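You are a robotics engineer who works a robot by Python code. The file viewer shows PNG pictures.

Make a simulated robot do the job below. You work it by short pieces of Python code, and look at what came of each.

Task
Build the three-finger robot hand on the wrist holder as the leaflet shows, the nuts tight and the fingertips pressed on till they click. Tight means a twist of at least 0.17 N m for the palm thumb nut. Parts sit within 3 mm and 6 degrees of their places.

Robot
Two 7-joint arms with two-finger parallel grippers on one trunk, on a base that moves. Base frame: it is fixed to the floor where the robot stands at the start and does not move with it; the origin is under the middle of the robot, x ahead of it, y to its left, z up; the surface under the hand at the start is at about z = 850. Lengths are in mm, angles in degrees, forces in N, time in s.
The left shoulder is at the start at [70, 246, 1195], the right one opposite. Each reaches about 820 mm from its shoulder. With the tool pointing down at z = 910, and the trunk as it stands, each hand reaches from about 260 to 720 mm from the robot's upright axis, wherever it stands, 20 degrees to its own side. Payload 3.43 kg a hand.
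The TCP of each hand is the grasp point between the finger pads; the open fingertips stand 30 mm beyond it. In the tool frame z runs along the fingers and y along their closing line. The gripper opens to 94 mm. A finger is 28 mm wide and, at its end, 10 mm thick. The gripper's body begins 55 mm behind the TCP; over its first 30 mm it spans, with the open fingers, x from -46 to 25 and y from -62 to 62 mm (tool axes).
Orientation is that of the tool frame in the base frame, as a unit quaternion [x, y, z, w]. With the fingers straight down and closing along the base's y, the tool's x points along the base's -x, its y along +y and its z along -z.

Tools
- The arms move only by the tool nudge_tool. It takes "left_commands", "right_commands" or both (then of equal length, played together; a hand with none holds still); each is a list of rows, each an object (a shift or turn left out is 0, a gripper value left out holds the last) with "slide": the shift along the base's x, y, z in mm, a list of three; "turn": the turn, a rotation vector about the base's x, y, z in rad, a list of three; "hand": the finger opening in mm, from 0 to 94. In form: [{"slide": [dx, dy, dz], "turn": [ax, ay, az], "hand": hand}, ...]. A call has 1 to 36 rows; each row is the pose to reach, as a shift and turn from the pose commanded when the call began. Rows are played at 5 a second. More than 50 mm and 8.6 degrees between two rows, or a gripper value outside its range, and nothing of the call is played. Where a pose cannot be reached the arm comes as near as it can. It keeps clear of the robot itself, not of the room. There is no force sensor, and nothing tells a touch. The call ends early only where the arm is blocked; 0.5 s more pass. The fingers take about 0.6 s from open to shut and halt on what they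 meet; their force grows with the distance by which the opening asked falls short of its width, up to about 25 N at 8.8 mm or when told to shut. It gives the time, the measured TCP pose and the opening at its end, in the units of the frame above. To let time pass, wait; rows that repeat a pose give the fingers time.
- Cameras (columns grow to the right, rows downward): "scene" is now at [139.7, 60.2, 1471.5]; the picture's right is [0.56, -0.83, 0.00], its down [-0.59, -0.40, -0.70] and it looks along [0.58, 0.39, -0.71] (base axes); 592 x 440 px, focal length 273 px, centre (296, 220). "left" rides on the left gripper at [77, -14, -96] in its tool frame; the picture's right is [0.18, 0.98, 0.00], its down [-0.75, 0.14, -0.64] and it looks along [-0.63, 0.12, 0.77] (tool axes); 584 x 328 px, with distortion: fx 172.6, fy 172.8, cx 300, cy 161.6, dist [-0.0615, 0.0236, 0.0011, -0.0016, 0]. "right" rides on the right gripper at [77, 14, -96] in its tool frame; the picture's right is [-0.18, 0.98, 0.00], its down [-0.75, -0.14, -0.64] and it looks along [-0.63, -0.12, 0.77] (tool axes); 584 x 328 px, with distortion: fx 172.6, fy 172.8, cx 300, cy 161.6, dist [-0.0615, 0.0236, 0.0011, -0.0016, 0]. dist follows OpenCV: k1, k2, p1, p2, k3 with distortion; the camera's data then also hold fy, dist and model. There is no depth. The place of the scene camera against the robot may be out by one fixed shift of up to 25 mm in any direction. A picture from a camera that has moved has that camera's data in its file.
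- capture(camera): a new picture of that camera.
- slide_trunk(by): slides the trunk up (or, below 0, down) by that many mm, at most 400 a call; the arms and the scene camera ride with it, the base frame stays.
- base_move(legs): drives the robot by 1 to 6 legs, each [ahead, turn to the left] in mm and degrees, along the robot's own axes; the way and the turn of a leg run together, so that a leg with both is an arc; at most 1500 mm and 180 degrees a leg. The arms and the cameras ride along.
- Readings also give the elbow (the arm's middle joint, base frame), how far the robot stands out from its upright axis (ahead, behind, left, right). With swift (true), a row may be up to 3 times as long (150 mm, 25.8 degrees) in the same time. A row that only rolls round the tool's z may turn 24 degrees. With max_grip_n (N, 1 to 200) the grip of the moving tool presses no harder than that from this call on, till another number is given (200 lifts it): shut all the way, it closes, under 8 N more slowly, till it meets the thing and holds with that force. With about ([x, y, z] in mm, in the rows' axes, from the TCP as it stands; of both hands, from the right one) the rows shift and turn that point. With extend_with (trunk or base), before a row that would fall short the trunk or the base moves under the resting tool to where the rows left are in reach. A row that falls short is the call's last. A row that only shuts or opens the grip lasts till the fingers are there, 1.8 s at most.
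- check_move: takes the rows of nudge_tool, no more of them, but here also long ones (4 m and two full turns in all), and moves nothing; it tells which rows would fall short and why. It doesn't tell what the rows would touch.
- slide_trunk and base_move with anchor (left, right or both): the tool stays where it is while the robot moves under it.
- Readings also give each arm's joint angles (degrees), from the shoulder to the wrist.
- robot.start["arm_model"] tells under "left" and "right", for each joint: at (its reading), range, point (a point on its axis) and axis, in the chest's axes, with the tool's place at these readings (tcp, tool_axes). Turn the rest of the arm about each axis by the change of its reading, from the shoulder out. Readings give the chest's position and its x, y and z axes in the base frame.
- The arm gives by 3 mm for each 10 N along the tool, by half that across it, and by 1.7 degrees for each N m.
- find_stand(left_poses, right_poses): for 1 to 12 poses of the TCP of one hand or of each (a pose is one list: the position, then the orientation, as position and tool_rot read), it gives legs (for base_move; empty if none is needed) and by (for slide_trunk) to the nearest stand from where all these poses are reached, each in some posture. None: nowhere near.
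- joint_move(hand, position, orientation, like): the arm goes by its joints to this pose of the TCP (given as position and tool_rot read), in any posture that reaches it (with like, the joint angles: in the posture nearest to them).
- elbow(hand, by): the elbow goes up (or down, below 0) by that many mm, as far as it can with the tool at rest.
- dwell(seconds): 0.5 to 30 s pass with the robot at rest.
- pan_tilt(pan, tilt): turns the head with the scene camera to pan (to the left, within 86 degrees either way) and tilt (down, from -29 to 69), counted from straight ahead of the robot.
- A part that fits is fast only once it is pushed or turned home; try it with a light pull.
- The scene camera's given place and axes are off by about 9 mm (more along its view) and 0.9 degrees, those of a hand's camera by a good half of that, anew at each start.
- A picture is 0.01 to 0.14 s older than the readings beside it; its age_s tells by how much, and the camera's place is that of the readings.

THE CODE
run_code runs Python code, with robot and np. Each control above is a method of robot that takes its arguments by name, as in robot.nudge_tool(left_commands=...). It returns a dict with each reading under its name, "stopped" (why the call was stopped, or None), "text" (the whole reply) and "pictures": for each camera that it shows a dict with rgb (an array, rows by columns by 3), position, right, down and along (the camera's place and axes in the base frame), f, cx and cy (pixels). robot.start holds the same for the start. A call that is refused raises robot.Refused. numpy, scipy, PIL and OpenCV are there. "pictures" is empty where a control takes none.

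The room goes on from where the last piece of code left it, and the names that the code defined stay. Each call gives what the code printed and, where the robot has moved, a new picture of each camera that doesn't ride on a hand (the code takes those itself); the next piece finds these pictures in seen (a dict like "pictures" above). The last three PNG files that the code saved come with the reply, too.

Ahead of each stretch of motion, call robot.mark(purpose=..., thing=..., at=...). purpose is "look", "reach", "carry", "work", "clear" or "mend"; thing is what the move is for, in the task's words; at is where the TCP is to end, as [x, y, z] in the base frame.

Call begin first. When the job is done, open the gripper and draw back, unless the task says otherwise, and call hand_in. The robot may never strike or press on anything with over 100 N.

Request:
begin()

```text
The code runs in /workdir/runs/start0.
time_s: 0.0
left_position: [449.6, 374.9, 1173.1]
left_tool_rot: [-0.001, 1.0, 0.0, 0.0]
left_finger_gap: 94.0
left_joint angles: [164.0, -9.0, -27.9, 103.2, 39.1, -79.5, -9.1]
left_elbow: [174.0, 213.9, 1466.3]
right_position: [423.9, 10.3, 1206.9]
right_tool_rot: [0.0, 1.0, 0.0, 0.0]
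right_finger_gap: 94.2
right_joint angles: [106.0, 15.2, 105.5, 90.8, 52.8, 139.7, -153.3]
right_elbow: [345.2, -297.7, 1282.4]
trunk travel left (down, up): [-775.0, 65.0]
robot x, y, heading: [1.1, -1.1, 0.1]
stands out: [497.0, 272.0, 438.0, 362.0]
chest position: [0.2, 1.0, 1195.0]
chest axes: [[1.0, 0.0, -0.0001], [0.0, 1.0, -0.0001], [0.0001, 0.0001, 1.0]]
head pan, tilt: [33.9, 45.2]
at 0 s; pictures: scene
```

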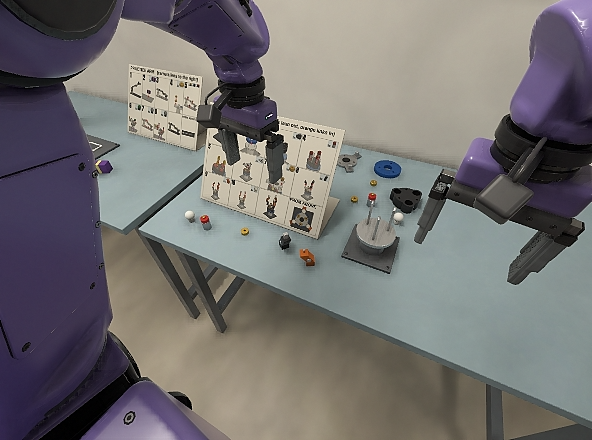

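```python
from PIL import Image
import json
print(robot.start.keys())
print(robot.start['text'])
print(robot.start['arm_model'])
def save(p,name,s=2):
    im=Image.fromarray(p['rgb']); im=im.resize((im.width*s,im.height*s),Image.LANCZOS); im.save(name)
P={}
for c in ['scene','left','right']:
    r=robot.capture(camera=c); p=r['pictures'][c]; P[c]=p
    print(c,{k:v for k,v in p.items() if k!='rgb'})
    save(p,c+'.png',3 if c=='scene' else 2)
```

```text
dict_keys(['stopped', 'text', 'time_s', 'left_position', 'left_tool_rot', 'left_finger_gap', 'left_joint angles', 'left_elbow', 'right_position', 'right_tool_rot', 'right_finger_gap', 'right_joint angles', 'right_elbow', 'trunk travel left (down, up)', 'robot x, y, heading', 'stands out', 'chest position', 'chest axes', 'head pan, tilt', 'pictures', 'arm_model'])
time_s: 0.0
left_position: [449.6, 374.9, 1173.1]
left_tool_rot: [-0.001, 1.0, 0.0, 0.0]
left_finger_gap: 94.0
left_joint angles: [164.0, -9.0, -27.9, 103.2, 39.1, -79.5, -9.1]
left_elbow: [174.0, 213.9, 1466.3]
right_position: [423.9, 10.3, 1206.9]
right_tool_rot: [0.0, 1.0, 0.0, 0.0]
right_finger_gap: 94.2
right_joint angles: [106.0, 15.2, 105.5, 90.8, 52.8, 139.7, -153.3]
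right_elbow: [345.2, -297.7, 1282.4]
trunk travel left (down, up): [-775.0, 65.0]
robot x, y, heading: [1.1, -1.1, 0.1]
stands out: [497.0, 272.0, 438.0, 362.0]
chest position: [0.2, 1.0, 1195.0]
chest axes: [[1.0, 0.0, -0.0001], [0.0, 1.0, -0.0001], [0.0001, 0.0001, 1.0]]
head pan, tilt: [33.9, 45.2]
{'left': {'at': [163.99, -9.02, -27.85, 103.21, 39.12, -79.54, -9.14], 'range': [[-66.0, 170.0], [-23.0, 147.0], [-147.0, 147.0], [2.0, 144.0], [-164.0, 164.0], [-164.0, 164.0], [-172.0, 172.0]], 'point': [[69.8, 177.0, 0.1], [69.8, 246.2, 0.1], [93.5, 232.6, 82.6], [174.5, 214.5, 269.8], [272.2, 265.0, 254.8], [450.7, 375.3, 167.1], [450.8, 375.3, 112.1]], 'axis': [[0.0, -1.0, -0.0001], [-0.9612, 0.0, 0.2757], [-0.2723, 0.1568, -0.9493], [-0.4109, 0.8732, 0.2621], [-0.7849, -0.4851, 0.3856], [0.1369, -0.855, 0.5002], [-0.0008, -0.0001, 1.0]], 'slides': [False, False, False, False, False, False, False], 'tcp': [450.9, 375.3, -22.9], 'tool_axes': [[-1.0, 0.0004, -0.0008], [0.0004, 1.0, 0.0001], [0.0008, 0.0001, -1.0]]}, 'right': {'at': [105.97, 15.17, 105.48, 90.79, 52.83, 139.72, -153.26], 'range': [[-66.0, 170.0], [-23.0, 147.0], [-147.0, 147.0], [2.0, 144.0], [-164.0, 164.0], [-164.0, 164.0], [-172.0, 172.0]], 'point': [[69.8, -177.2, 0.1], [69.8, -246.4, 0.1], [150.4, -269.1, 23.1], [343.5, -294.6, 86.6], [387.8, -202.0, 129.2], [423.3, 10.3, 202.5], [423.3, 10.4, 147.5]], 'axis': [[0.0, -1.0, -0.0001], [0.2752, 0.0001, -0.9614], [0.9279, -0.2617, 0.2656], [-0.3324, -0.2577, 0.9073], [0.1562, 0.9336, 0.3224], [-0.3898, 0.7735, -0.4998], [0.0, 0.0005, -1.0]], 'slides': [False, False, False, False, False, False, False], 'tcp': [423.3, 10.4, 12.5], 'tool_axes': [[-1.0, -0.0002, 0.0], [-0.0002, 1.0, 0.0005], [0.0, 0.0005, -1.0]]}}
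scene {'position': array([ 139.7,   60.2, 1471.5]), 'right': array([ 0.5574, -0.8302,  0.    ]), 'down': array([-0.5891, -0.3955, -0.7046]), 'along': array([ 0.585 ,  0.3928, -0.7096]), 'f': 273.3, 'cx': 296.0, 'cy': 220.0, 'age_s': 0.122}
left {'position': array([ 373.4,  359.9, 1268.2]), 'right': array([-1.833e-01,  9.831e-01, -5.000e-04]), 'down': array([0.7528, 0.1407, 0.6431]), 'along': array([ 0.6323,  0.1174, -0.7659]), 'f': 172.6, 'cx': 300.0, 'cy': 161.6, 'fy': 172.8, 'dist': array([-0.0615,  0.0236,  0.0011, -0.0016,  0.    ]), 'model': 'radial', 'age_s': 0.117}
right {'position': array([ 345.8,   24.9, 1303.3]), 'right': array([ 1.835e-01,  9.830e-01, -4.000e-04]), 'down': array([ 0.7539, -0.1404,  0.6419]), 'along': array([ 0.6309, -0.1181, -0.7668]), 'f': 172.6, 'cx': 300.0, 'cy': 161.6, 'fy': 172.8, 'dist': array([-0.0615,  0.0236,  0.0011, -0.0016,  0.    ]), 'model': 'radial', 'age_s': 0.109}
at 0 s; pictures: scene.png, left.png, right.png
```

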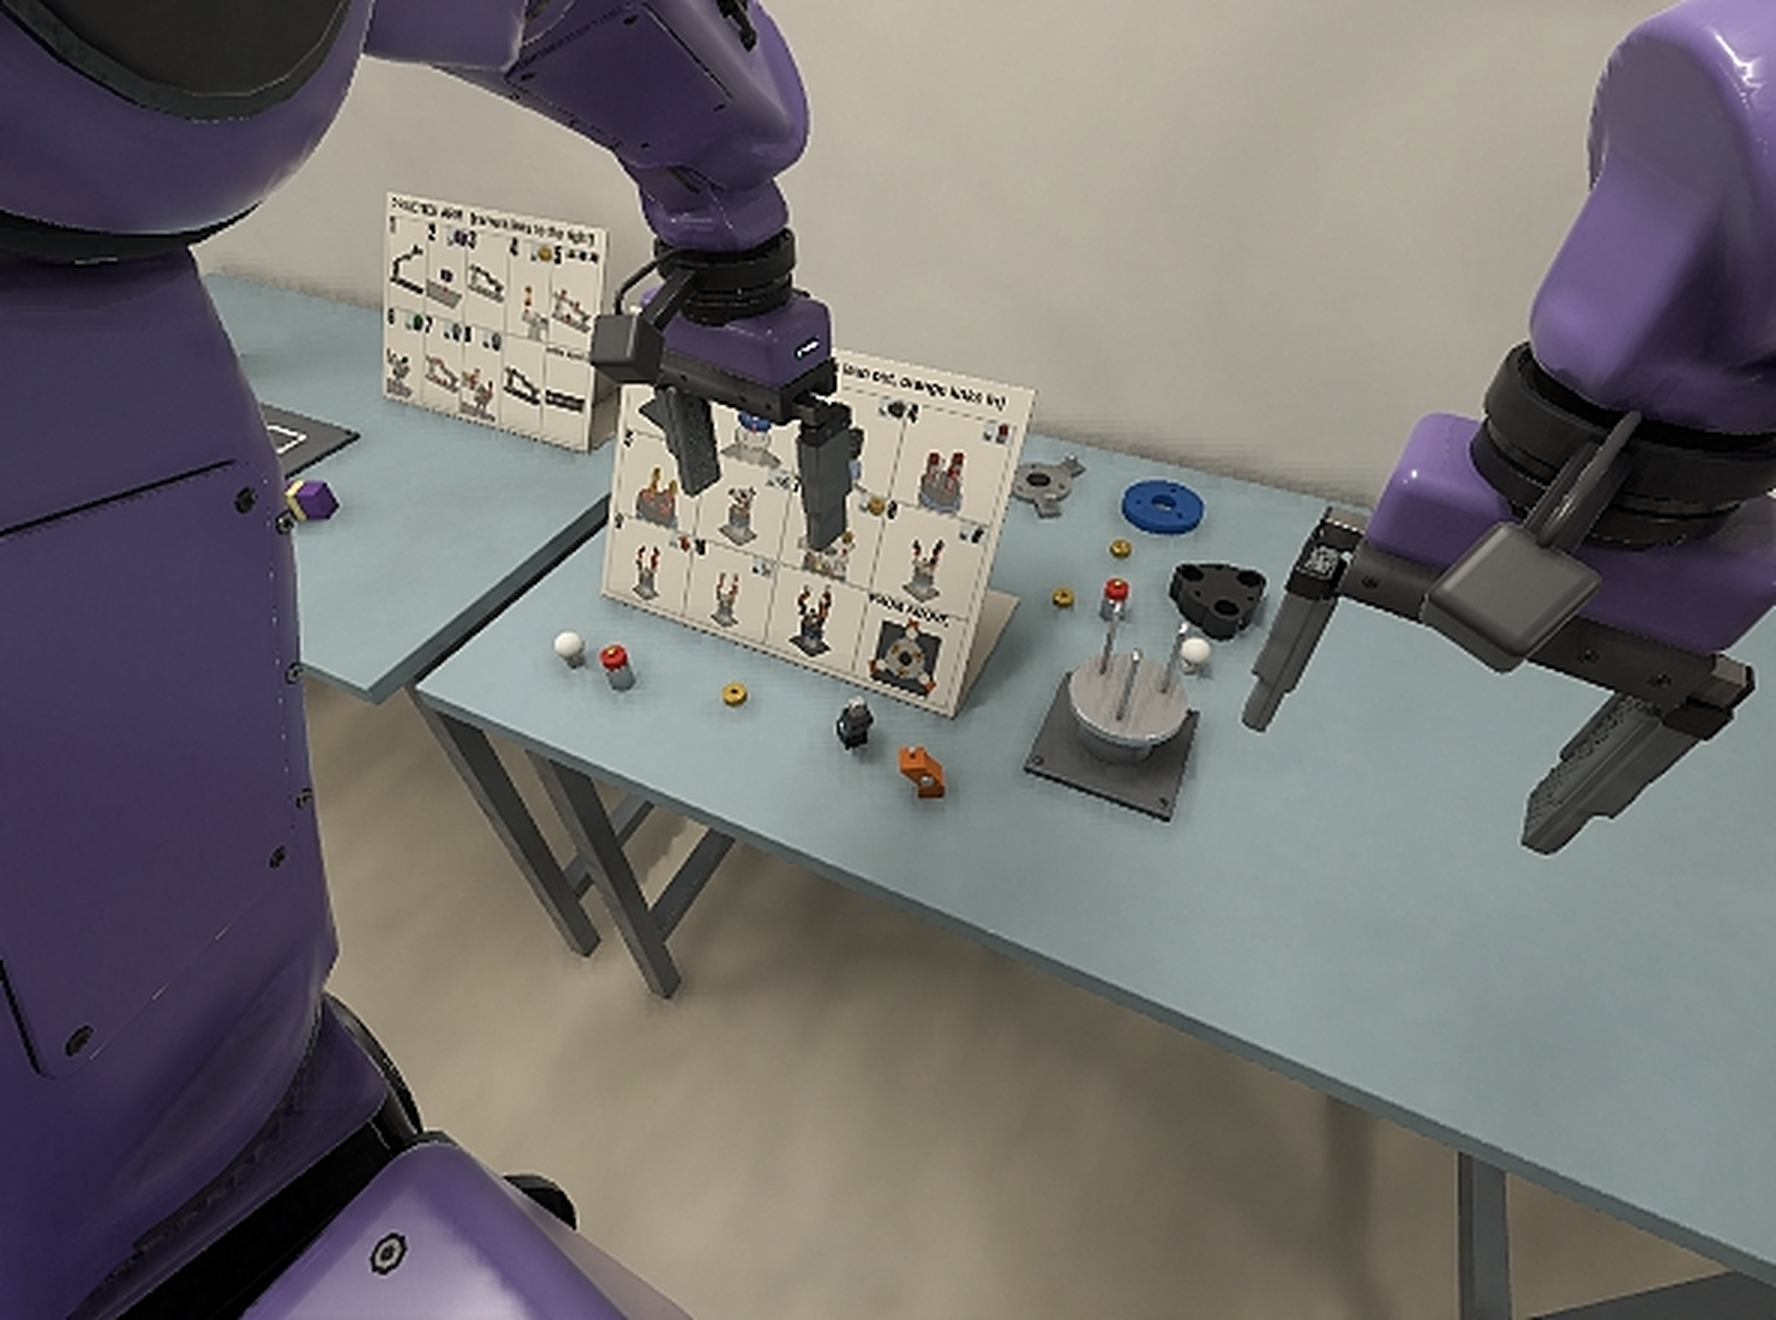

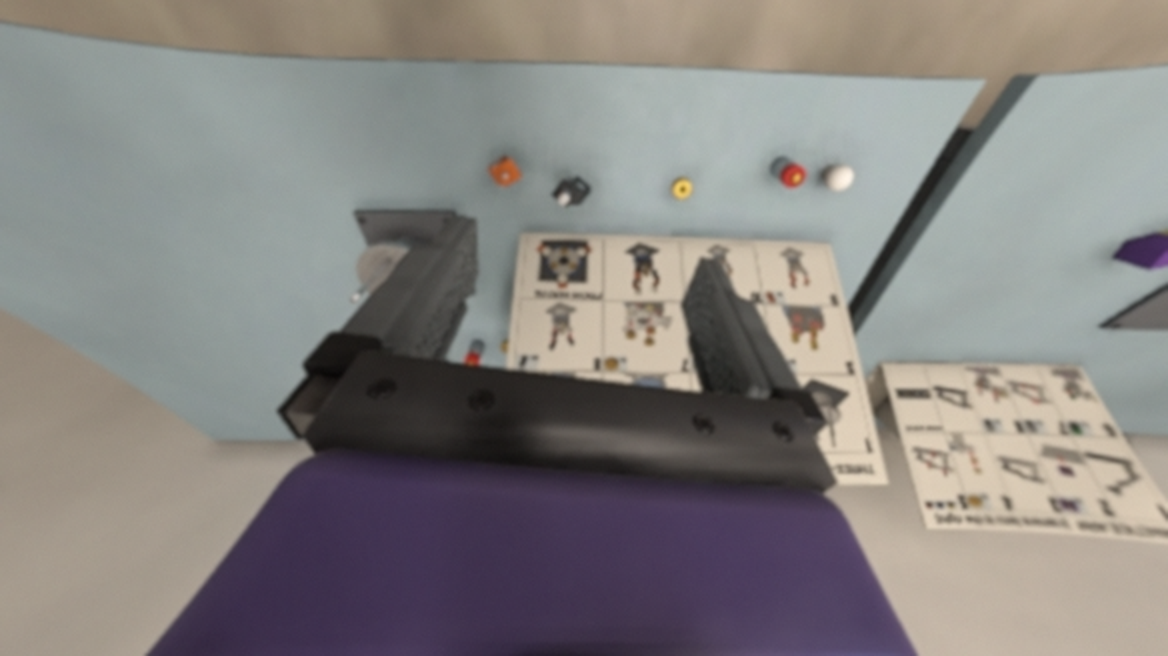

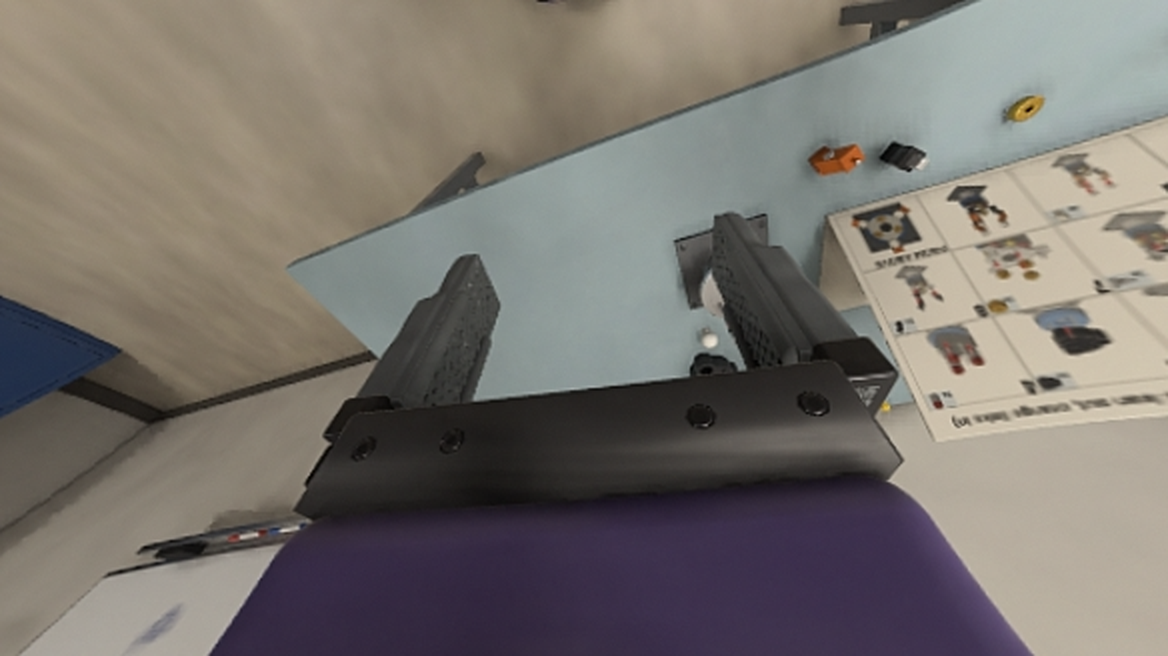

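```python
import cv2
from scipy.spatial.transform import Rotation as Rot
def undist(p,u,v):
    if 'dist' in p and p['dist'] is not None:
        K=np.array([[p['f'],0,p['cx']],[0,p.get('fy',p['f']),p['cy']],[0,0,1.]])
        x=cv2.undistortPointsIter(np.array([[[u,v]]],float),K,np.array(p['dist'],float),None,None,(3,100,1e-9))[0,0]
        return x
    return np.array([(u-p['cx'])/p['f'],(v-p['cy'])/p['f']])
def ray(p,u,v):
    x=undist(p,u,v); d=x[0]*p['right']+x[1]*p['down']+p['along']; return p['position'],d/np.linalg.norm(d)
def hit(p,u,v,z):
    o,d=ray(p,u,v); return o+d*(z-o[2])/d[2]
def proj(p,X):
    X=np.atleast_2d(np.array(X,float))-p['position']
    x=X@p['right']/(X@p['along']); y=X@p['down']/(X@p['along'])
    if 'dist' in p:
        k1,k2,p1,p2,k3=p['dist']; r2=x*x+y*y; g=1+k1*r2+k2*r2*r2
        x,y=x*g+2*p1*x*y+p2*(r2+2*x*x), y*g+p1*(r2+2*y*y)+2*p2*x*y
    return np.stack([p['cx']+p['f']*x,p['cy']+p.get('fy',p['f'])*y],-1)
def tri(obs):
    A=np.zeros((3,3));b=np.zeros(3)
    for p,u,v in obs:
        o,d=ray(p,u,v); M=np.eye(3)-np.outer(d,d); A+=M;b+=M@o
    X=np.linalg.solve(A,b); return X,[ (proj(p,X)[0]-[u,v]).round(1) for p,u,v in obs]
def avg(c,n=6):
    ps=[robot.capture(camera=c)['pictures'][c] for i in range(n)]
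    p=dict(ps[-1]); p['rgb']=np.mean([q['rgb'].astype(float) for q in ps],0).round().astype(np.uint8); return p
def crop(p,box,name,s=6,rot=0):
    im=Image.fromarray(p['rgb']).crop(box); im=im.resize((im.width*s,im.height*s),Image.BICUBIC)
    if rot: im=im.rotate(rot,expand=True)
    im.save(name)
S0=avg('scene',6)
print(np.abs(S0['rgb'].astype(int)-P['scene']['rgb']).mean())
crop(S0,(170,105,355,275),'a.png',8)
crop(S0,(325,135,435,280),'b.png',9)
R0=avg('right',4)
crop(R0,(390,30,584,230),'c.png',7,180)
for n,(u,v,z) in dict(tipA=(570,648,865),red=(616,665,865),nut=(735,693,855),blk=(855,725,865),orange=(921,773,865),h1=(1026,768,855),h2=(1169,819,855),h3=(1198,711,855),nut2=(1063,597,855),nut3=(1121,548,855),blue=(1162,503,860),palm=(1218,590,870),spider=(1045,483,855),red2=(1116,600,865),tip2=(1195,655,865),lf1=(601,597,850),lf2=(953,716,850),tab=(415,684,850),tab2=(1776,1260,850)).items():
    print(n,hit(S0,u/3,v/3,z).round())
```

```text
0.6177454443079443
tipA [467. 685. 865.]
red [477. 626. 865.]
nut [522. 504. 855.]
blk [548. 373. 865.]
orange [535. 289. 865.]
h1 [602. 215. 855.]
h2 [622.  83. 855.]
h3 [761. 105. 855.]
nut2 [844. 292. 855.]
nut3 [968. 272. 855.]
blue [1080.  264.  860.]
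palm [936. 146. 870.]
spider [1045.  413.  855.]
red2 [861. 236. 865.]
tip2 [825. 133. 865.]
lf1 [552. 737. 850.]
lf2 [623. 306. 850.]
tab [349. 792. 850.]
tab2 [ 524. -343.  850.]
at 0 s; pictures: a.png, b.png, c.png
```

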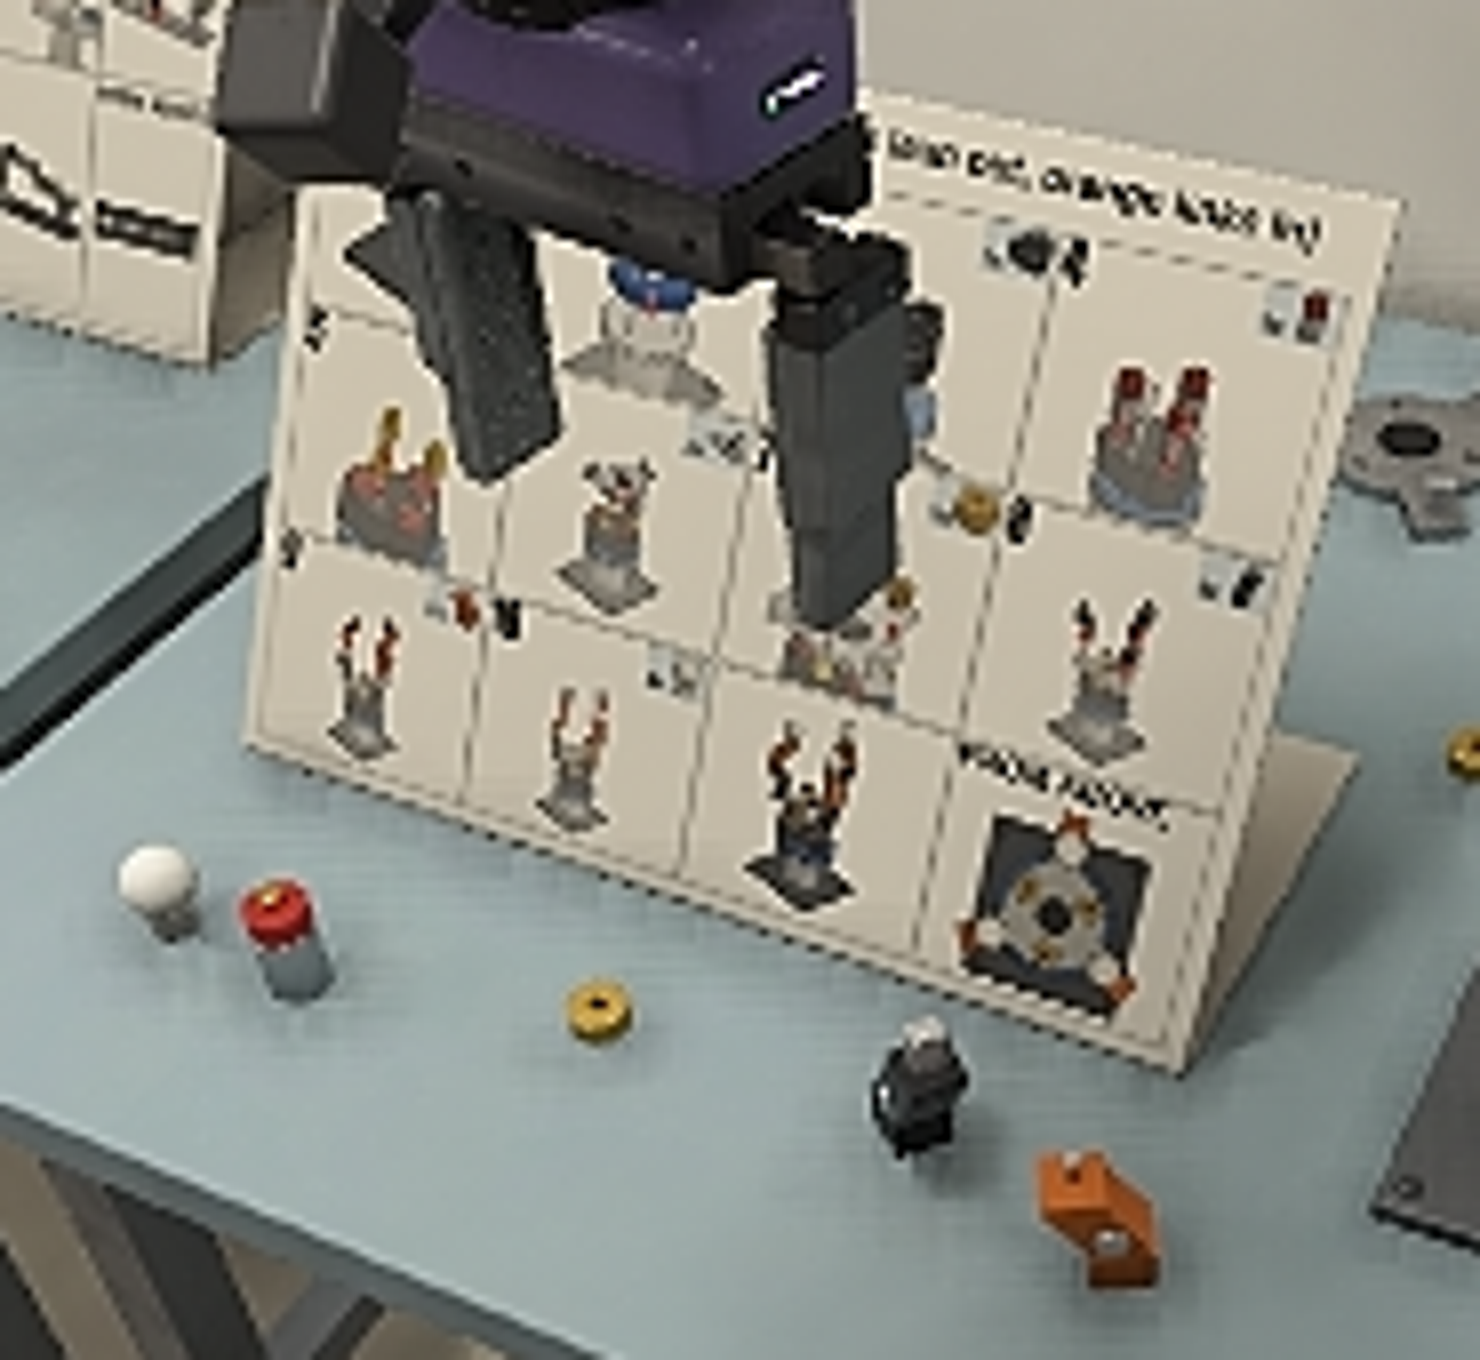

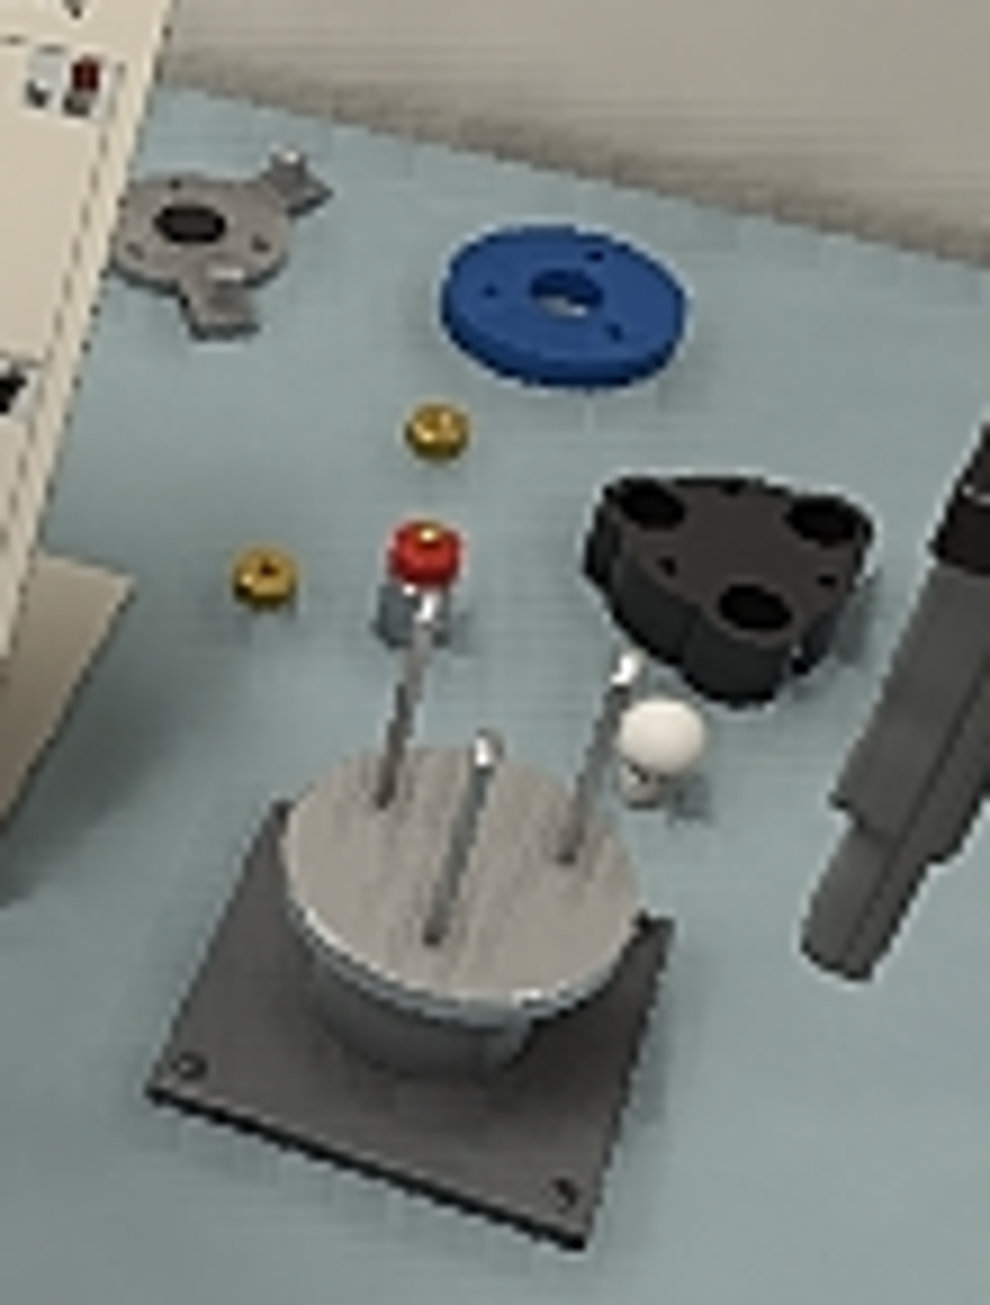

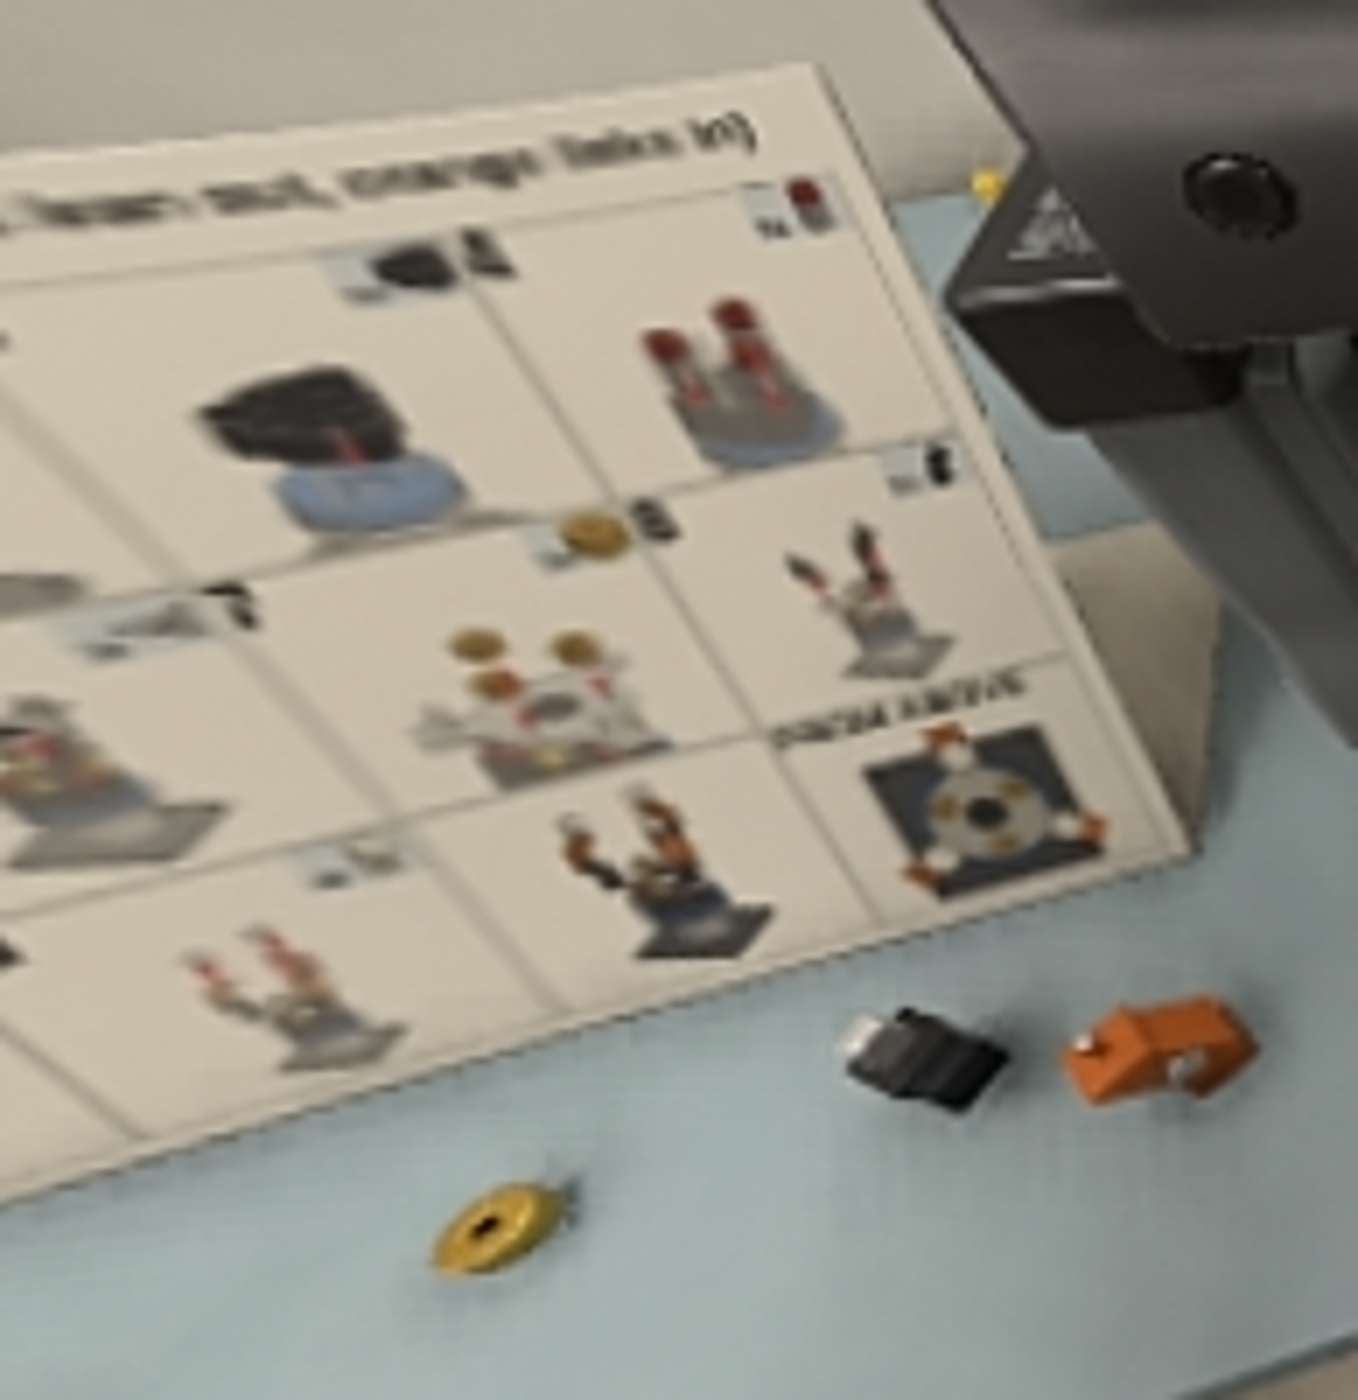

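```python
L0=avg('left',4)
def T(n,*obs):
    X,res=tri(obs); print(n,X.round(1),res); return X
T('nut',(S0,735/3,693/3),(R0,1025/2,108/2),(L0,682/2,188/2))
T('lf br',(S0,953/3,716/3),(R0,828/2,216/2),(L0,521/2,234/2))
T('lf tr',(S0,1036/3,390/3),(R0,936/2,441/2))
T('lf bl',(S0,601/3,597/3),(L0,832/2,244/2))
T('h1',(S0,1026/3,768/3),(R0,767/2,214/2))
T('h2',(S0,1169/3,819/3),(R0,674/2,241/2),(L0,355/2,211/2))
T('tip2',(S0,1195/3,652/3),(R0,708/2,339/2))
T('tipA',(S0,569/3,644/3),(L0,838/2,177/2))
T('red2',(S0,1116/3,586/3),(L0,473/2,357/2))
T('tabcorner',(S0,415/3,684/3),(L0,985/2,79/2))
for u,v in [(0,25),(500,62),(985,79)]: print(hit(L0,u/2,v/2,850).round())
for u,v in [(288,266),(975,0),(375,355)]: print(hit(R0,u/2,v/2,850).round())
for u,v in [(1036,437),(1370,510),(210,272)]: print(hit(S0,u/3,v/3,850).round())
```

```text
nut [485.2 468.5 890.2] [array([-0.6,  4.7]), array([6.4, 2.2]), array([-1.6,  2. ])]
lf br [581.8 293.5 876.7] [array([-3. ,  4.8]), array([1.7, 3.3]), array([-2.3,  2.4])]
lf tr [ 744.7  322.5 1123.8] [array([-2.9,  6.5]), array([2.4, 8.5])]
lf bl [485.9 625.9 950.7] [array([0.5, 0.1]), array([ 0.7, -0.1])]
h1 [529.  185.8 942.3] [array([1.2, 3.3]), array([3.2, 2. ])]
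h2 [590.6  86.8 866.8] [array([-4.6,  5.3]), array([0.7, 3.9]), array([-2.8,  2.1])]
tip2 [ 642.5  107.1 1015.6] [array([1.4, 5.4]), array([4.2, 4. ])]
tipA [421.5 589.1 957.8] [array([1.8, 0.4]), array([ 3. , -0.8])]
red2 [804.4 231.6 904.2] [array([-3.4,  5.7]), array([-2. ,  6.3])]
tabcorner [330.1 705.9 911. ] [array([3.6, 1.8]), array([ 9.5, -1.9])]
[ 476. -160.  850.]
[406. 266. 850.]
[328. 750. 850.]
[ 516. -498.  850.]
[382. 391. 850.]
[ 717. -479.  850.]
[1155.  481.  850.]
[1232.   36.  850.]
[ 805. 2153.  850.]
at 0 s; pictures: none, as the robot has not moved
```

```python
robot.mark(purpose='look',thing='room between robot and table',at=[423.9,10.3,1206.9])
r=robot.pan_tilt(pan=0,tilt=69)
print(r['text'])
S1=avg('scene',3); print({k:v for k,v in S1.items() if k!='rgb'})
save(S1,'a.png',2)
```

```text
time_s: 1.4
left_position: [449.7, 374.9, 1173.1]
left_tool_rot: [-0.001, 1.0, 0.0, 0.0]
left_finger_gap: 94.0
left_joint angles: [164.0, -9.0, -27.9, 103.2, 39.1, -79.5, -9.1]
left_elbow: [174.0, 213.9, 1466.3]
right_position: [423.9, 10.3, 1206.9]
right_tool_rot: [0.0, 1.0, 0.0, 0.0]
right_finger_gap: 94.2
right_joint angles: [106.0, 15.2, 105.5, 90.8, 52.8, 139.7, -153.3]
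right_elbow: [345.2, -297.7, 1282.4]
trunk travel left (down, up): [-775.0, 65.0]
robot x, y, heading: [1.1, -1.1, 0.1]
stands out: [497.0, 272.0, 438.0, 362.0]
chest position: [0.2, 1.0, 1195.0]
chest axes: [[1.0, 0.0, -0.0002], [0.0, 1.0, -0.0001], [0.0002, 0.0001, 1.0]]
head pan, tilt: [-0.1, 68.7]
{'position': array([ 119.9,    0. , 1434.5]), 'right': array([-9.e-04, -1.e+00,  1.e-04]), 'down': array([-9.318e-01,  8.000e-04, -3.629e-01]), 'along': array([ 3.629e-01, -4.000e-04, -9.318e-01]), 'f': 273.3, 'cx': 296.0, 'cy': 220.0, 'age_s': 0.116}
at 1 s; pictures: scene, a.png
```

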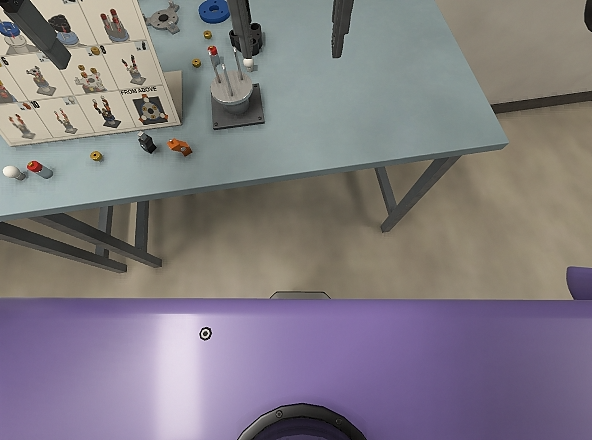

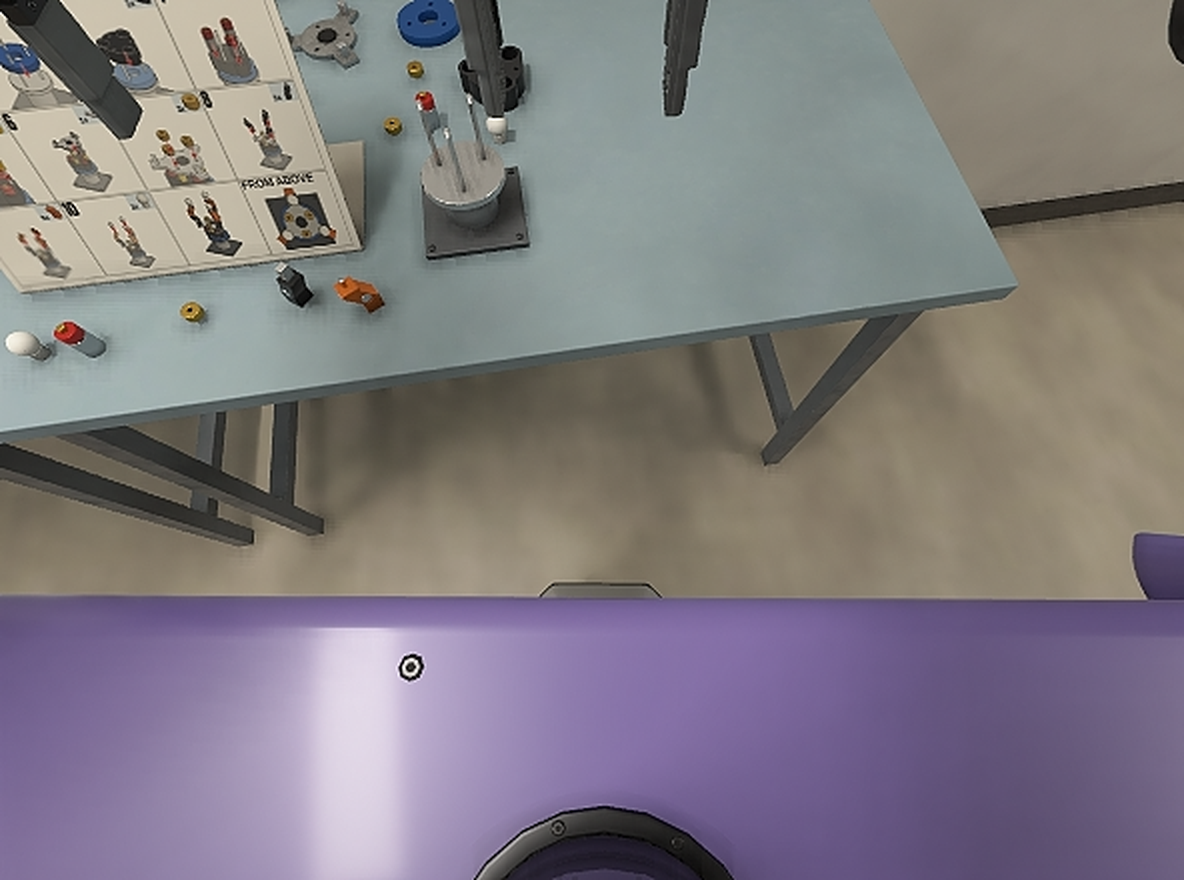

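```python
q0=[0,1,0,0]
for n,(u,v,z) in dict(blue=(428,17,862),palm=(492,72,880),spider=(327,37,858),h1=(426,257,856),h2=(528,246,856),lfbr=(362,250,850),lfbl=(21,292,850),tabr=(1016,287,850),tabl=(0,435,850),leg=(770,463,0),leg2=(320,533,0),leg3=(250,543,0),foot=(364,143,850),nut=(192,311,858)).items():
    print(n,hit(S1,u/2,v/2,z).round())
for h in ['left','right']:
    for nm,ps in dict(blue=[[1070,264,875]+q0],both=[[1070,264,875]+q0,[690,150,1000]+q0],far=[[1020,600,875]+q0],farboth=[[1020,600,875]+q0,[690,150,1000]+q0]).items():
        r=robot.find_stand(**{h+'_poses':ps}); print(h,nm,r['text'])
```

```text
blue [1073.  263.  862.]
palm [919. 147. 880.]
spider [1031.  420.  858.]
h1 [602. 216. 856.]
h2 [620.  84. 856.]
lfbr [618. 305. 850.]
lfbl [552. 732. 850.]
tabr [ 559. -547.  850.]
tabl [354. 681. 850.]
leg [ 610. -494.    0.]
leg2 [416. 718.   0.]
leg3 [389. 897.   0.]
foot [812. 331. 850.]
nut [517. 498. 858.]
left blue legs: [[0.0, -9.5], [456.2, 0.0], [0.0, -5.5]]
by: -100.0
left both legs: [[0.0, 9.5], [456.2, 0.0], [0.0, -9.5]]
by: -100.0
left far legs: [[0.0, 45.0], [530.3, 0.0], [0.0, -60.0]]
by: 0.0
left farboth legs: [[0.0, 38.7], [480.2, 0.0], [0.0, -53.7]]
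by: 0.0
right blue legs: [[0.0, 45.0], [530.3, 0.0], [0.0, -15.0]]
by: 0.0
right both legs: None
by: None
right far legs: [[0.0, 51.3], [480.2, 0.0], [0.0, 8.7]]
by: -100.0
right farboth legs: [[0.0, 63.4], [503.1, 0.0], [0.0, 26.6]]
by: -100.0
at 1 s; pictures: scene
```

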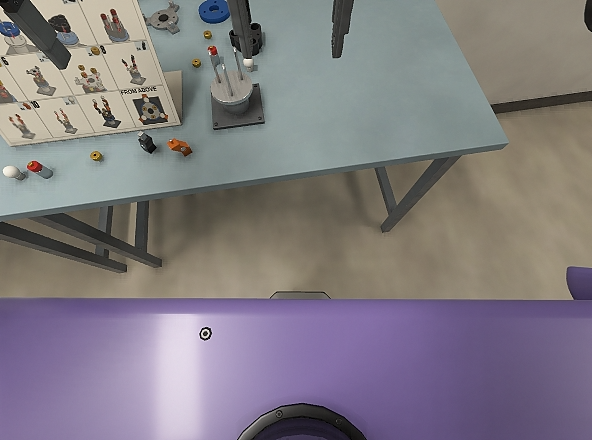

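```python
for x in [1100,1150,1200,1300,1500]:
    r=robot.find_stand(left_poses=[[x,264,875]+q0]); print(x,r['text'].replace('\n',' '))
crop(R0,(230,0,330,30),'a.png',10)
crop(S1,(0,0,280,190),'b.png',6)
print(hit(R0,280,1,250),hit(R0,280,1,1000))
```

```text
1100 legs: [[0.0, -9.5], [456.2, 0.0], [0.0, -5.5]] by: -100.0
1150 legs: [[0.0, -9.5], [456.2, 0.0], [0.0, -5.5]] by: -100.0
1200 legs: None by: None
1300 legs: None by: None
1500 legs: None by: None
[254.15259532 -50.32136286 250.        ] [ 319.40993275    3.23984681 1000.        ]
at 1 s; pictures: scene, a.png, b.png
```

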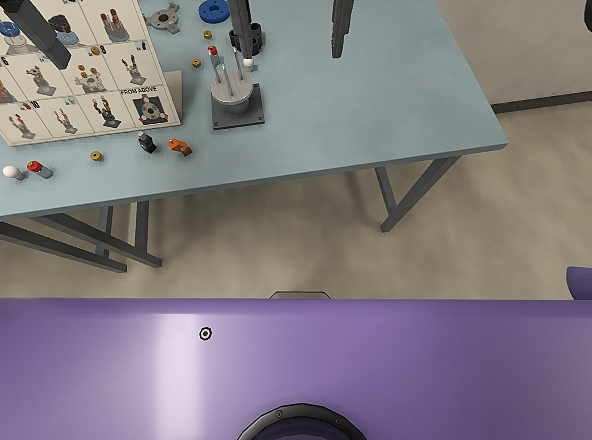

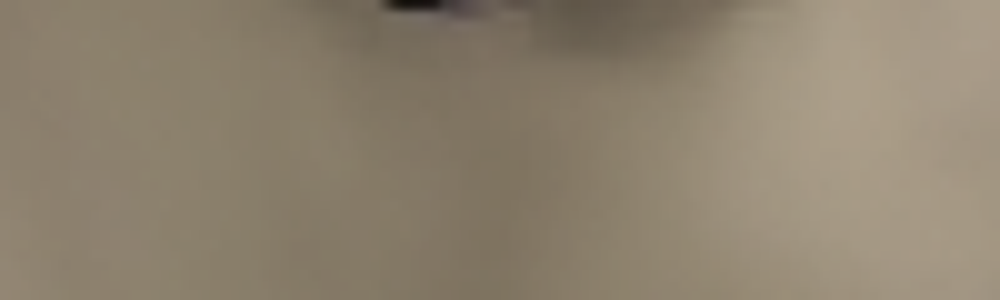

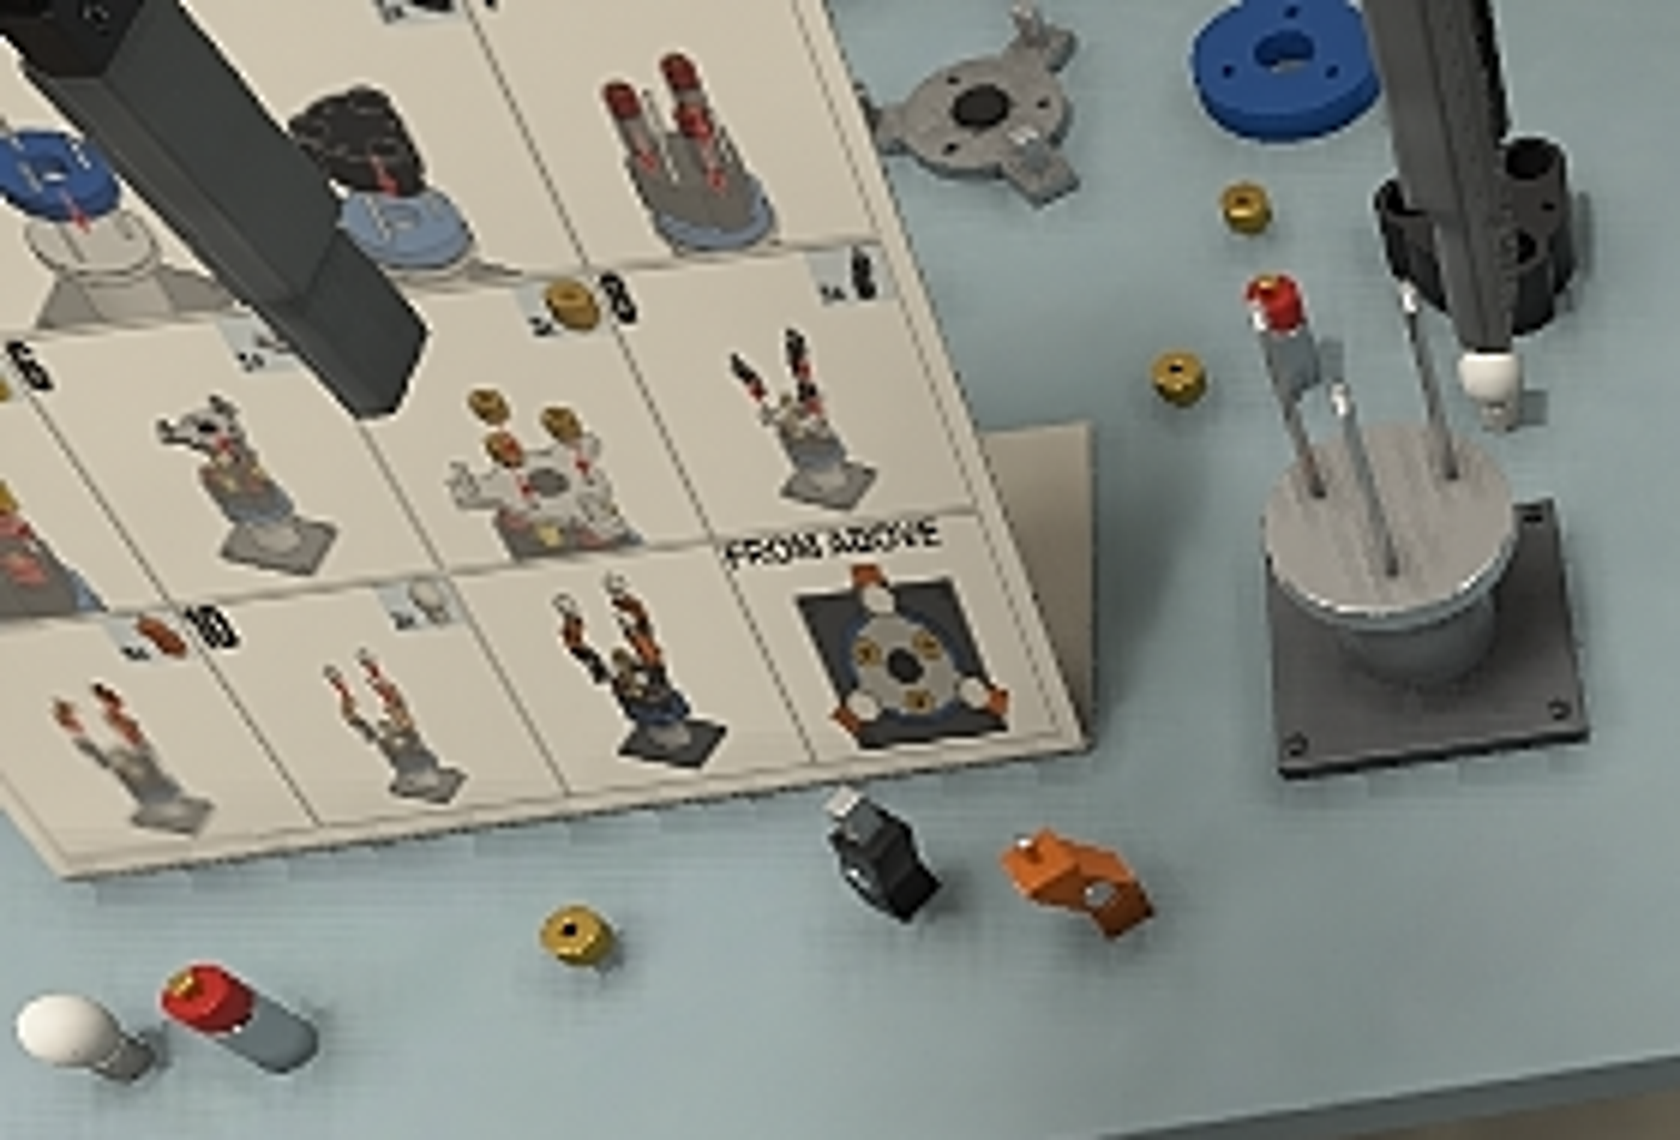

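```python
lib=r'''
import numpy as np, cv2
from scipy.spatial.transform import Rotation as Rot
from scipy.optimize import least_squares
AM=robot.start['arm_model']
def fk(h,q,pts=False):
    m=AM[h]; R=np.eye(3); t=np.zeros(3); P_=[]
    for i in range(7):
        a=np.array(m['axis'][i]); a=a/np.linalg.norm(a); p=np.array(m['point'][i])
        P_.append(R@p+t)
        Ri=Rot.from_rotvec(a*np.radians(q[i]-m['at'][i])).as_matrix()
        t=R@(p-Ri@p)+t; R=R@Ri
    X=R@np.array(m['tcp'])+t; Rt=R@np.array(m['tool_axes']).T
    return (X,Rt,np.array(P_)) if pts else (X,Rt)
def Rz(a): return Rot.from_euler('z',a,degrees=True).as_matrix()
def Rx(a): return Rot.from_euler('x',a,degrees=True).as_matrix()
def Ry(a): return Rot.from_euler('y',a,degrees=True).as_matrix()
R_DOWN=np.diag([-1.,1,-1])
def Rdown(yaw,tilt=0):
    # yaw: direction the hand camera looks toward; tilt>0 leans the fingers that way
    return Rz(yaw)@Ry(-tilt)@R_DOWN
def quat(R): return Rot.from_matrix(R).as_quat().tolist()
def ik(h,X,R,stand,q0,w=0.05):
    bx,by,bh,cz=stand
    Xc=Rz(-bh)@(np.array(X,float)-[bx,by,cz]); Rc=Rz(-bh)@R
    lo,hi=np.array(AM[h]['range']).T
    def f(q):
        x,r=fk(h,q); return np.r_[x-Xc,200*Rot.from_matrix(r@Rc.T).as_rotvec(),w*(q-q0)]
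    s=least_squares(f,np.clip(q0,lo+2.1,hi-2.1),bounds=(lo+2,hi-2))
    return s.x,np.linalg.norm(s.fun[:6])
def armpts(h,q,stand):
    bx,by,bh,cz=stand
    X,R,Pp=fk(h,q,True); return (np.vstack([Pp,X])@Rz(bh).T)+[bx,by,cz]
'''
exec(lib)
n=np.array([np.cos(np.radians(9.3)),np.sin(np.radians(9.3)),0]); sdir=np.array([-n[1],n[0],0])
def hitplane(p,u,v,X0,N):
    o,d=ray(p,u,v); return o+d*((np.array(X0)-o)@N)/(d@N)
print(hitplane(S0,1036/3,390/3,[620,305,850],sdir), hitplane(R0,936/2,441/2,hit(R0,414,108,850),sdir),hit(R0,414,108,850))
st=(0,0,0,1195)
rng=np.random.default_rng(0)
lo,hi=np.array(AM['right']['range']).T
for X,R in [([330,-330,1150],Rdown(90,20)),([400,-280,1150],Rdown(0,0))]:
    sols=[]
    for i in range(25):
        q,e=ik('right',X,R,st,np.array(AM['right']['at']) if i==0 else rng.uniform(lo,hi),0.01)
        if e<1: sols.append((np.abs(q-AM['right']['at']).max(),q.round(),armpts('right',q,st)[3].round()))
    for s in sorted(sols,key=lambda s:s[0])[:8]: print(s)
    print()
```

```text
[ 777.49972979  330.79156987 1125.21820371] [ 741.68666233  328.79978647 1106.38716125] [585.51228683 303.22525169 850.        ]
(np.float64(231.82884576943275), array([168., 102.,  43., 128.,  63., 140.,  79.]), array([  82., -534., 1149.]))
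(np.float64(231.83467208719745), array([168., 102.,  43., 128.,  63., 140.,  79.]), array([  82., -534., 1149.]))
(np.float64(234.96101505043606), array([144.,  99.,  64., 128.,  71., 132.,  82.]), array([  69., -537., 1172.]))
(np.float64(237.16620836992394), array([100.,  99., 106., 128.,  80., 124.,  84.]), array([  54., -537., 1201.]))
(np.float64(250.47999999999996), array([  -2.,   75., -145.,  128.,   57.,  146.,   76.]), array([  91., -530., 1134.]))
(np.float64(251.90203004630854), array([  57.,  105.,  145.,  128.,  -15., -112.,  -22.]), array([  33., -530., 1248.]))
(np.float64(251.91620172304027), array([  57.,  105.,  145.,  128.,  -15., -112.,  -22.]), array([  33., -530., 1248.]))
(np.float64(256.6436447327489), array([  69.,  102.,  134.,  128.,  -15., -117.,  -17.]), array([  41., -534., 1228.]))

(np.float64(241.1176554384012), array([ 168.,   57.,   28.,  121.,  -24., -101.,   72.]), array([ 131., -480., 1357.]))
(np.float64(241.11924812008857), array([ 168.,   57.,   28.,  121.,  -24., -101.,   72.]), array([ 131., -480., 1357.]))
(np.float64(242.4686919476103), array([ 167.,   58.,   30.,  121.,  -24., -103.,   74.]), array([ 133., -483., 1352.]))
(np.float64(242.62152334399792), array([ 167.,   58.,   30.,  121.,  -24., -103.,   74.]), array([ 133., -484., 1351.]))
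(np.float64(250.47999999999996), array([ -17.,  119., -145.,  121.,  -25., -107.,   77.]), array([ 139., -491., 1336.]))
(np.float64(254.34912384353868), array([ -28.,  114., -132.,  121.,  -25., -115.,   84.]), array([ 151., -503., 1306.]))
(np.float64(284.66004800802585), array([  92.,   70.,  113.,  121.,  -18., -145.,  111.]), array([ 192., -510., 1211.]))
(np.float64(293.9089233226121), array([  81.,   68.,  126.,  121.,  -13., -154.,  120.]), array([ 201., -506., 1192.]))
at 1 s; pictures: none, as the robot has not moved
```

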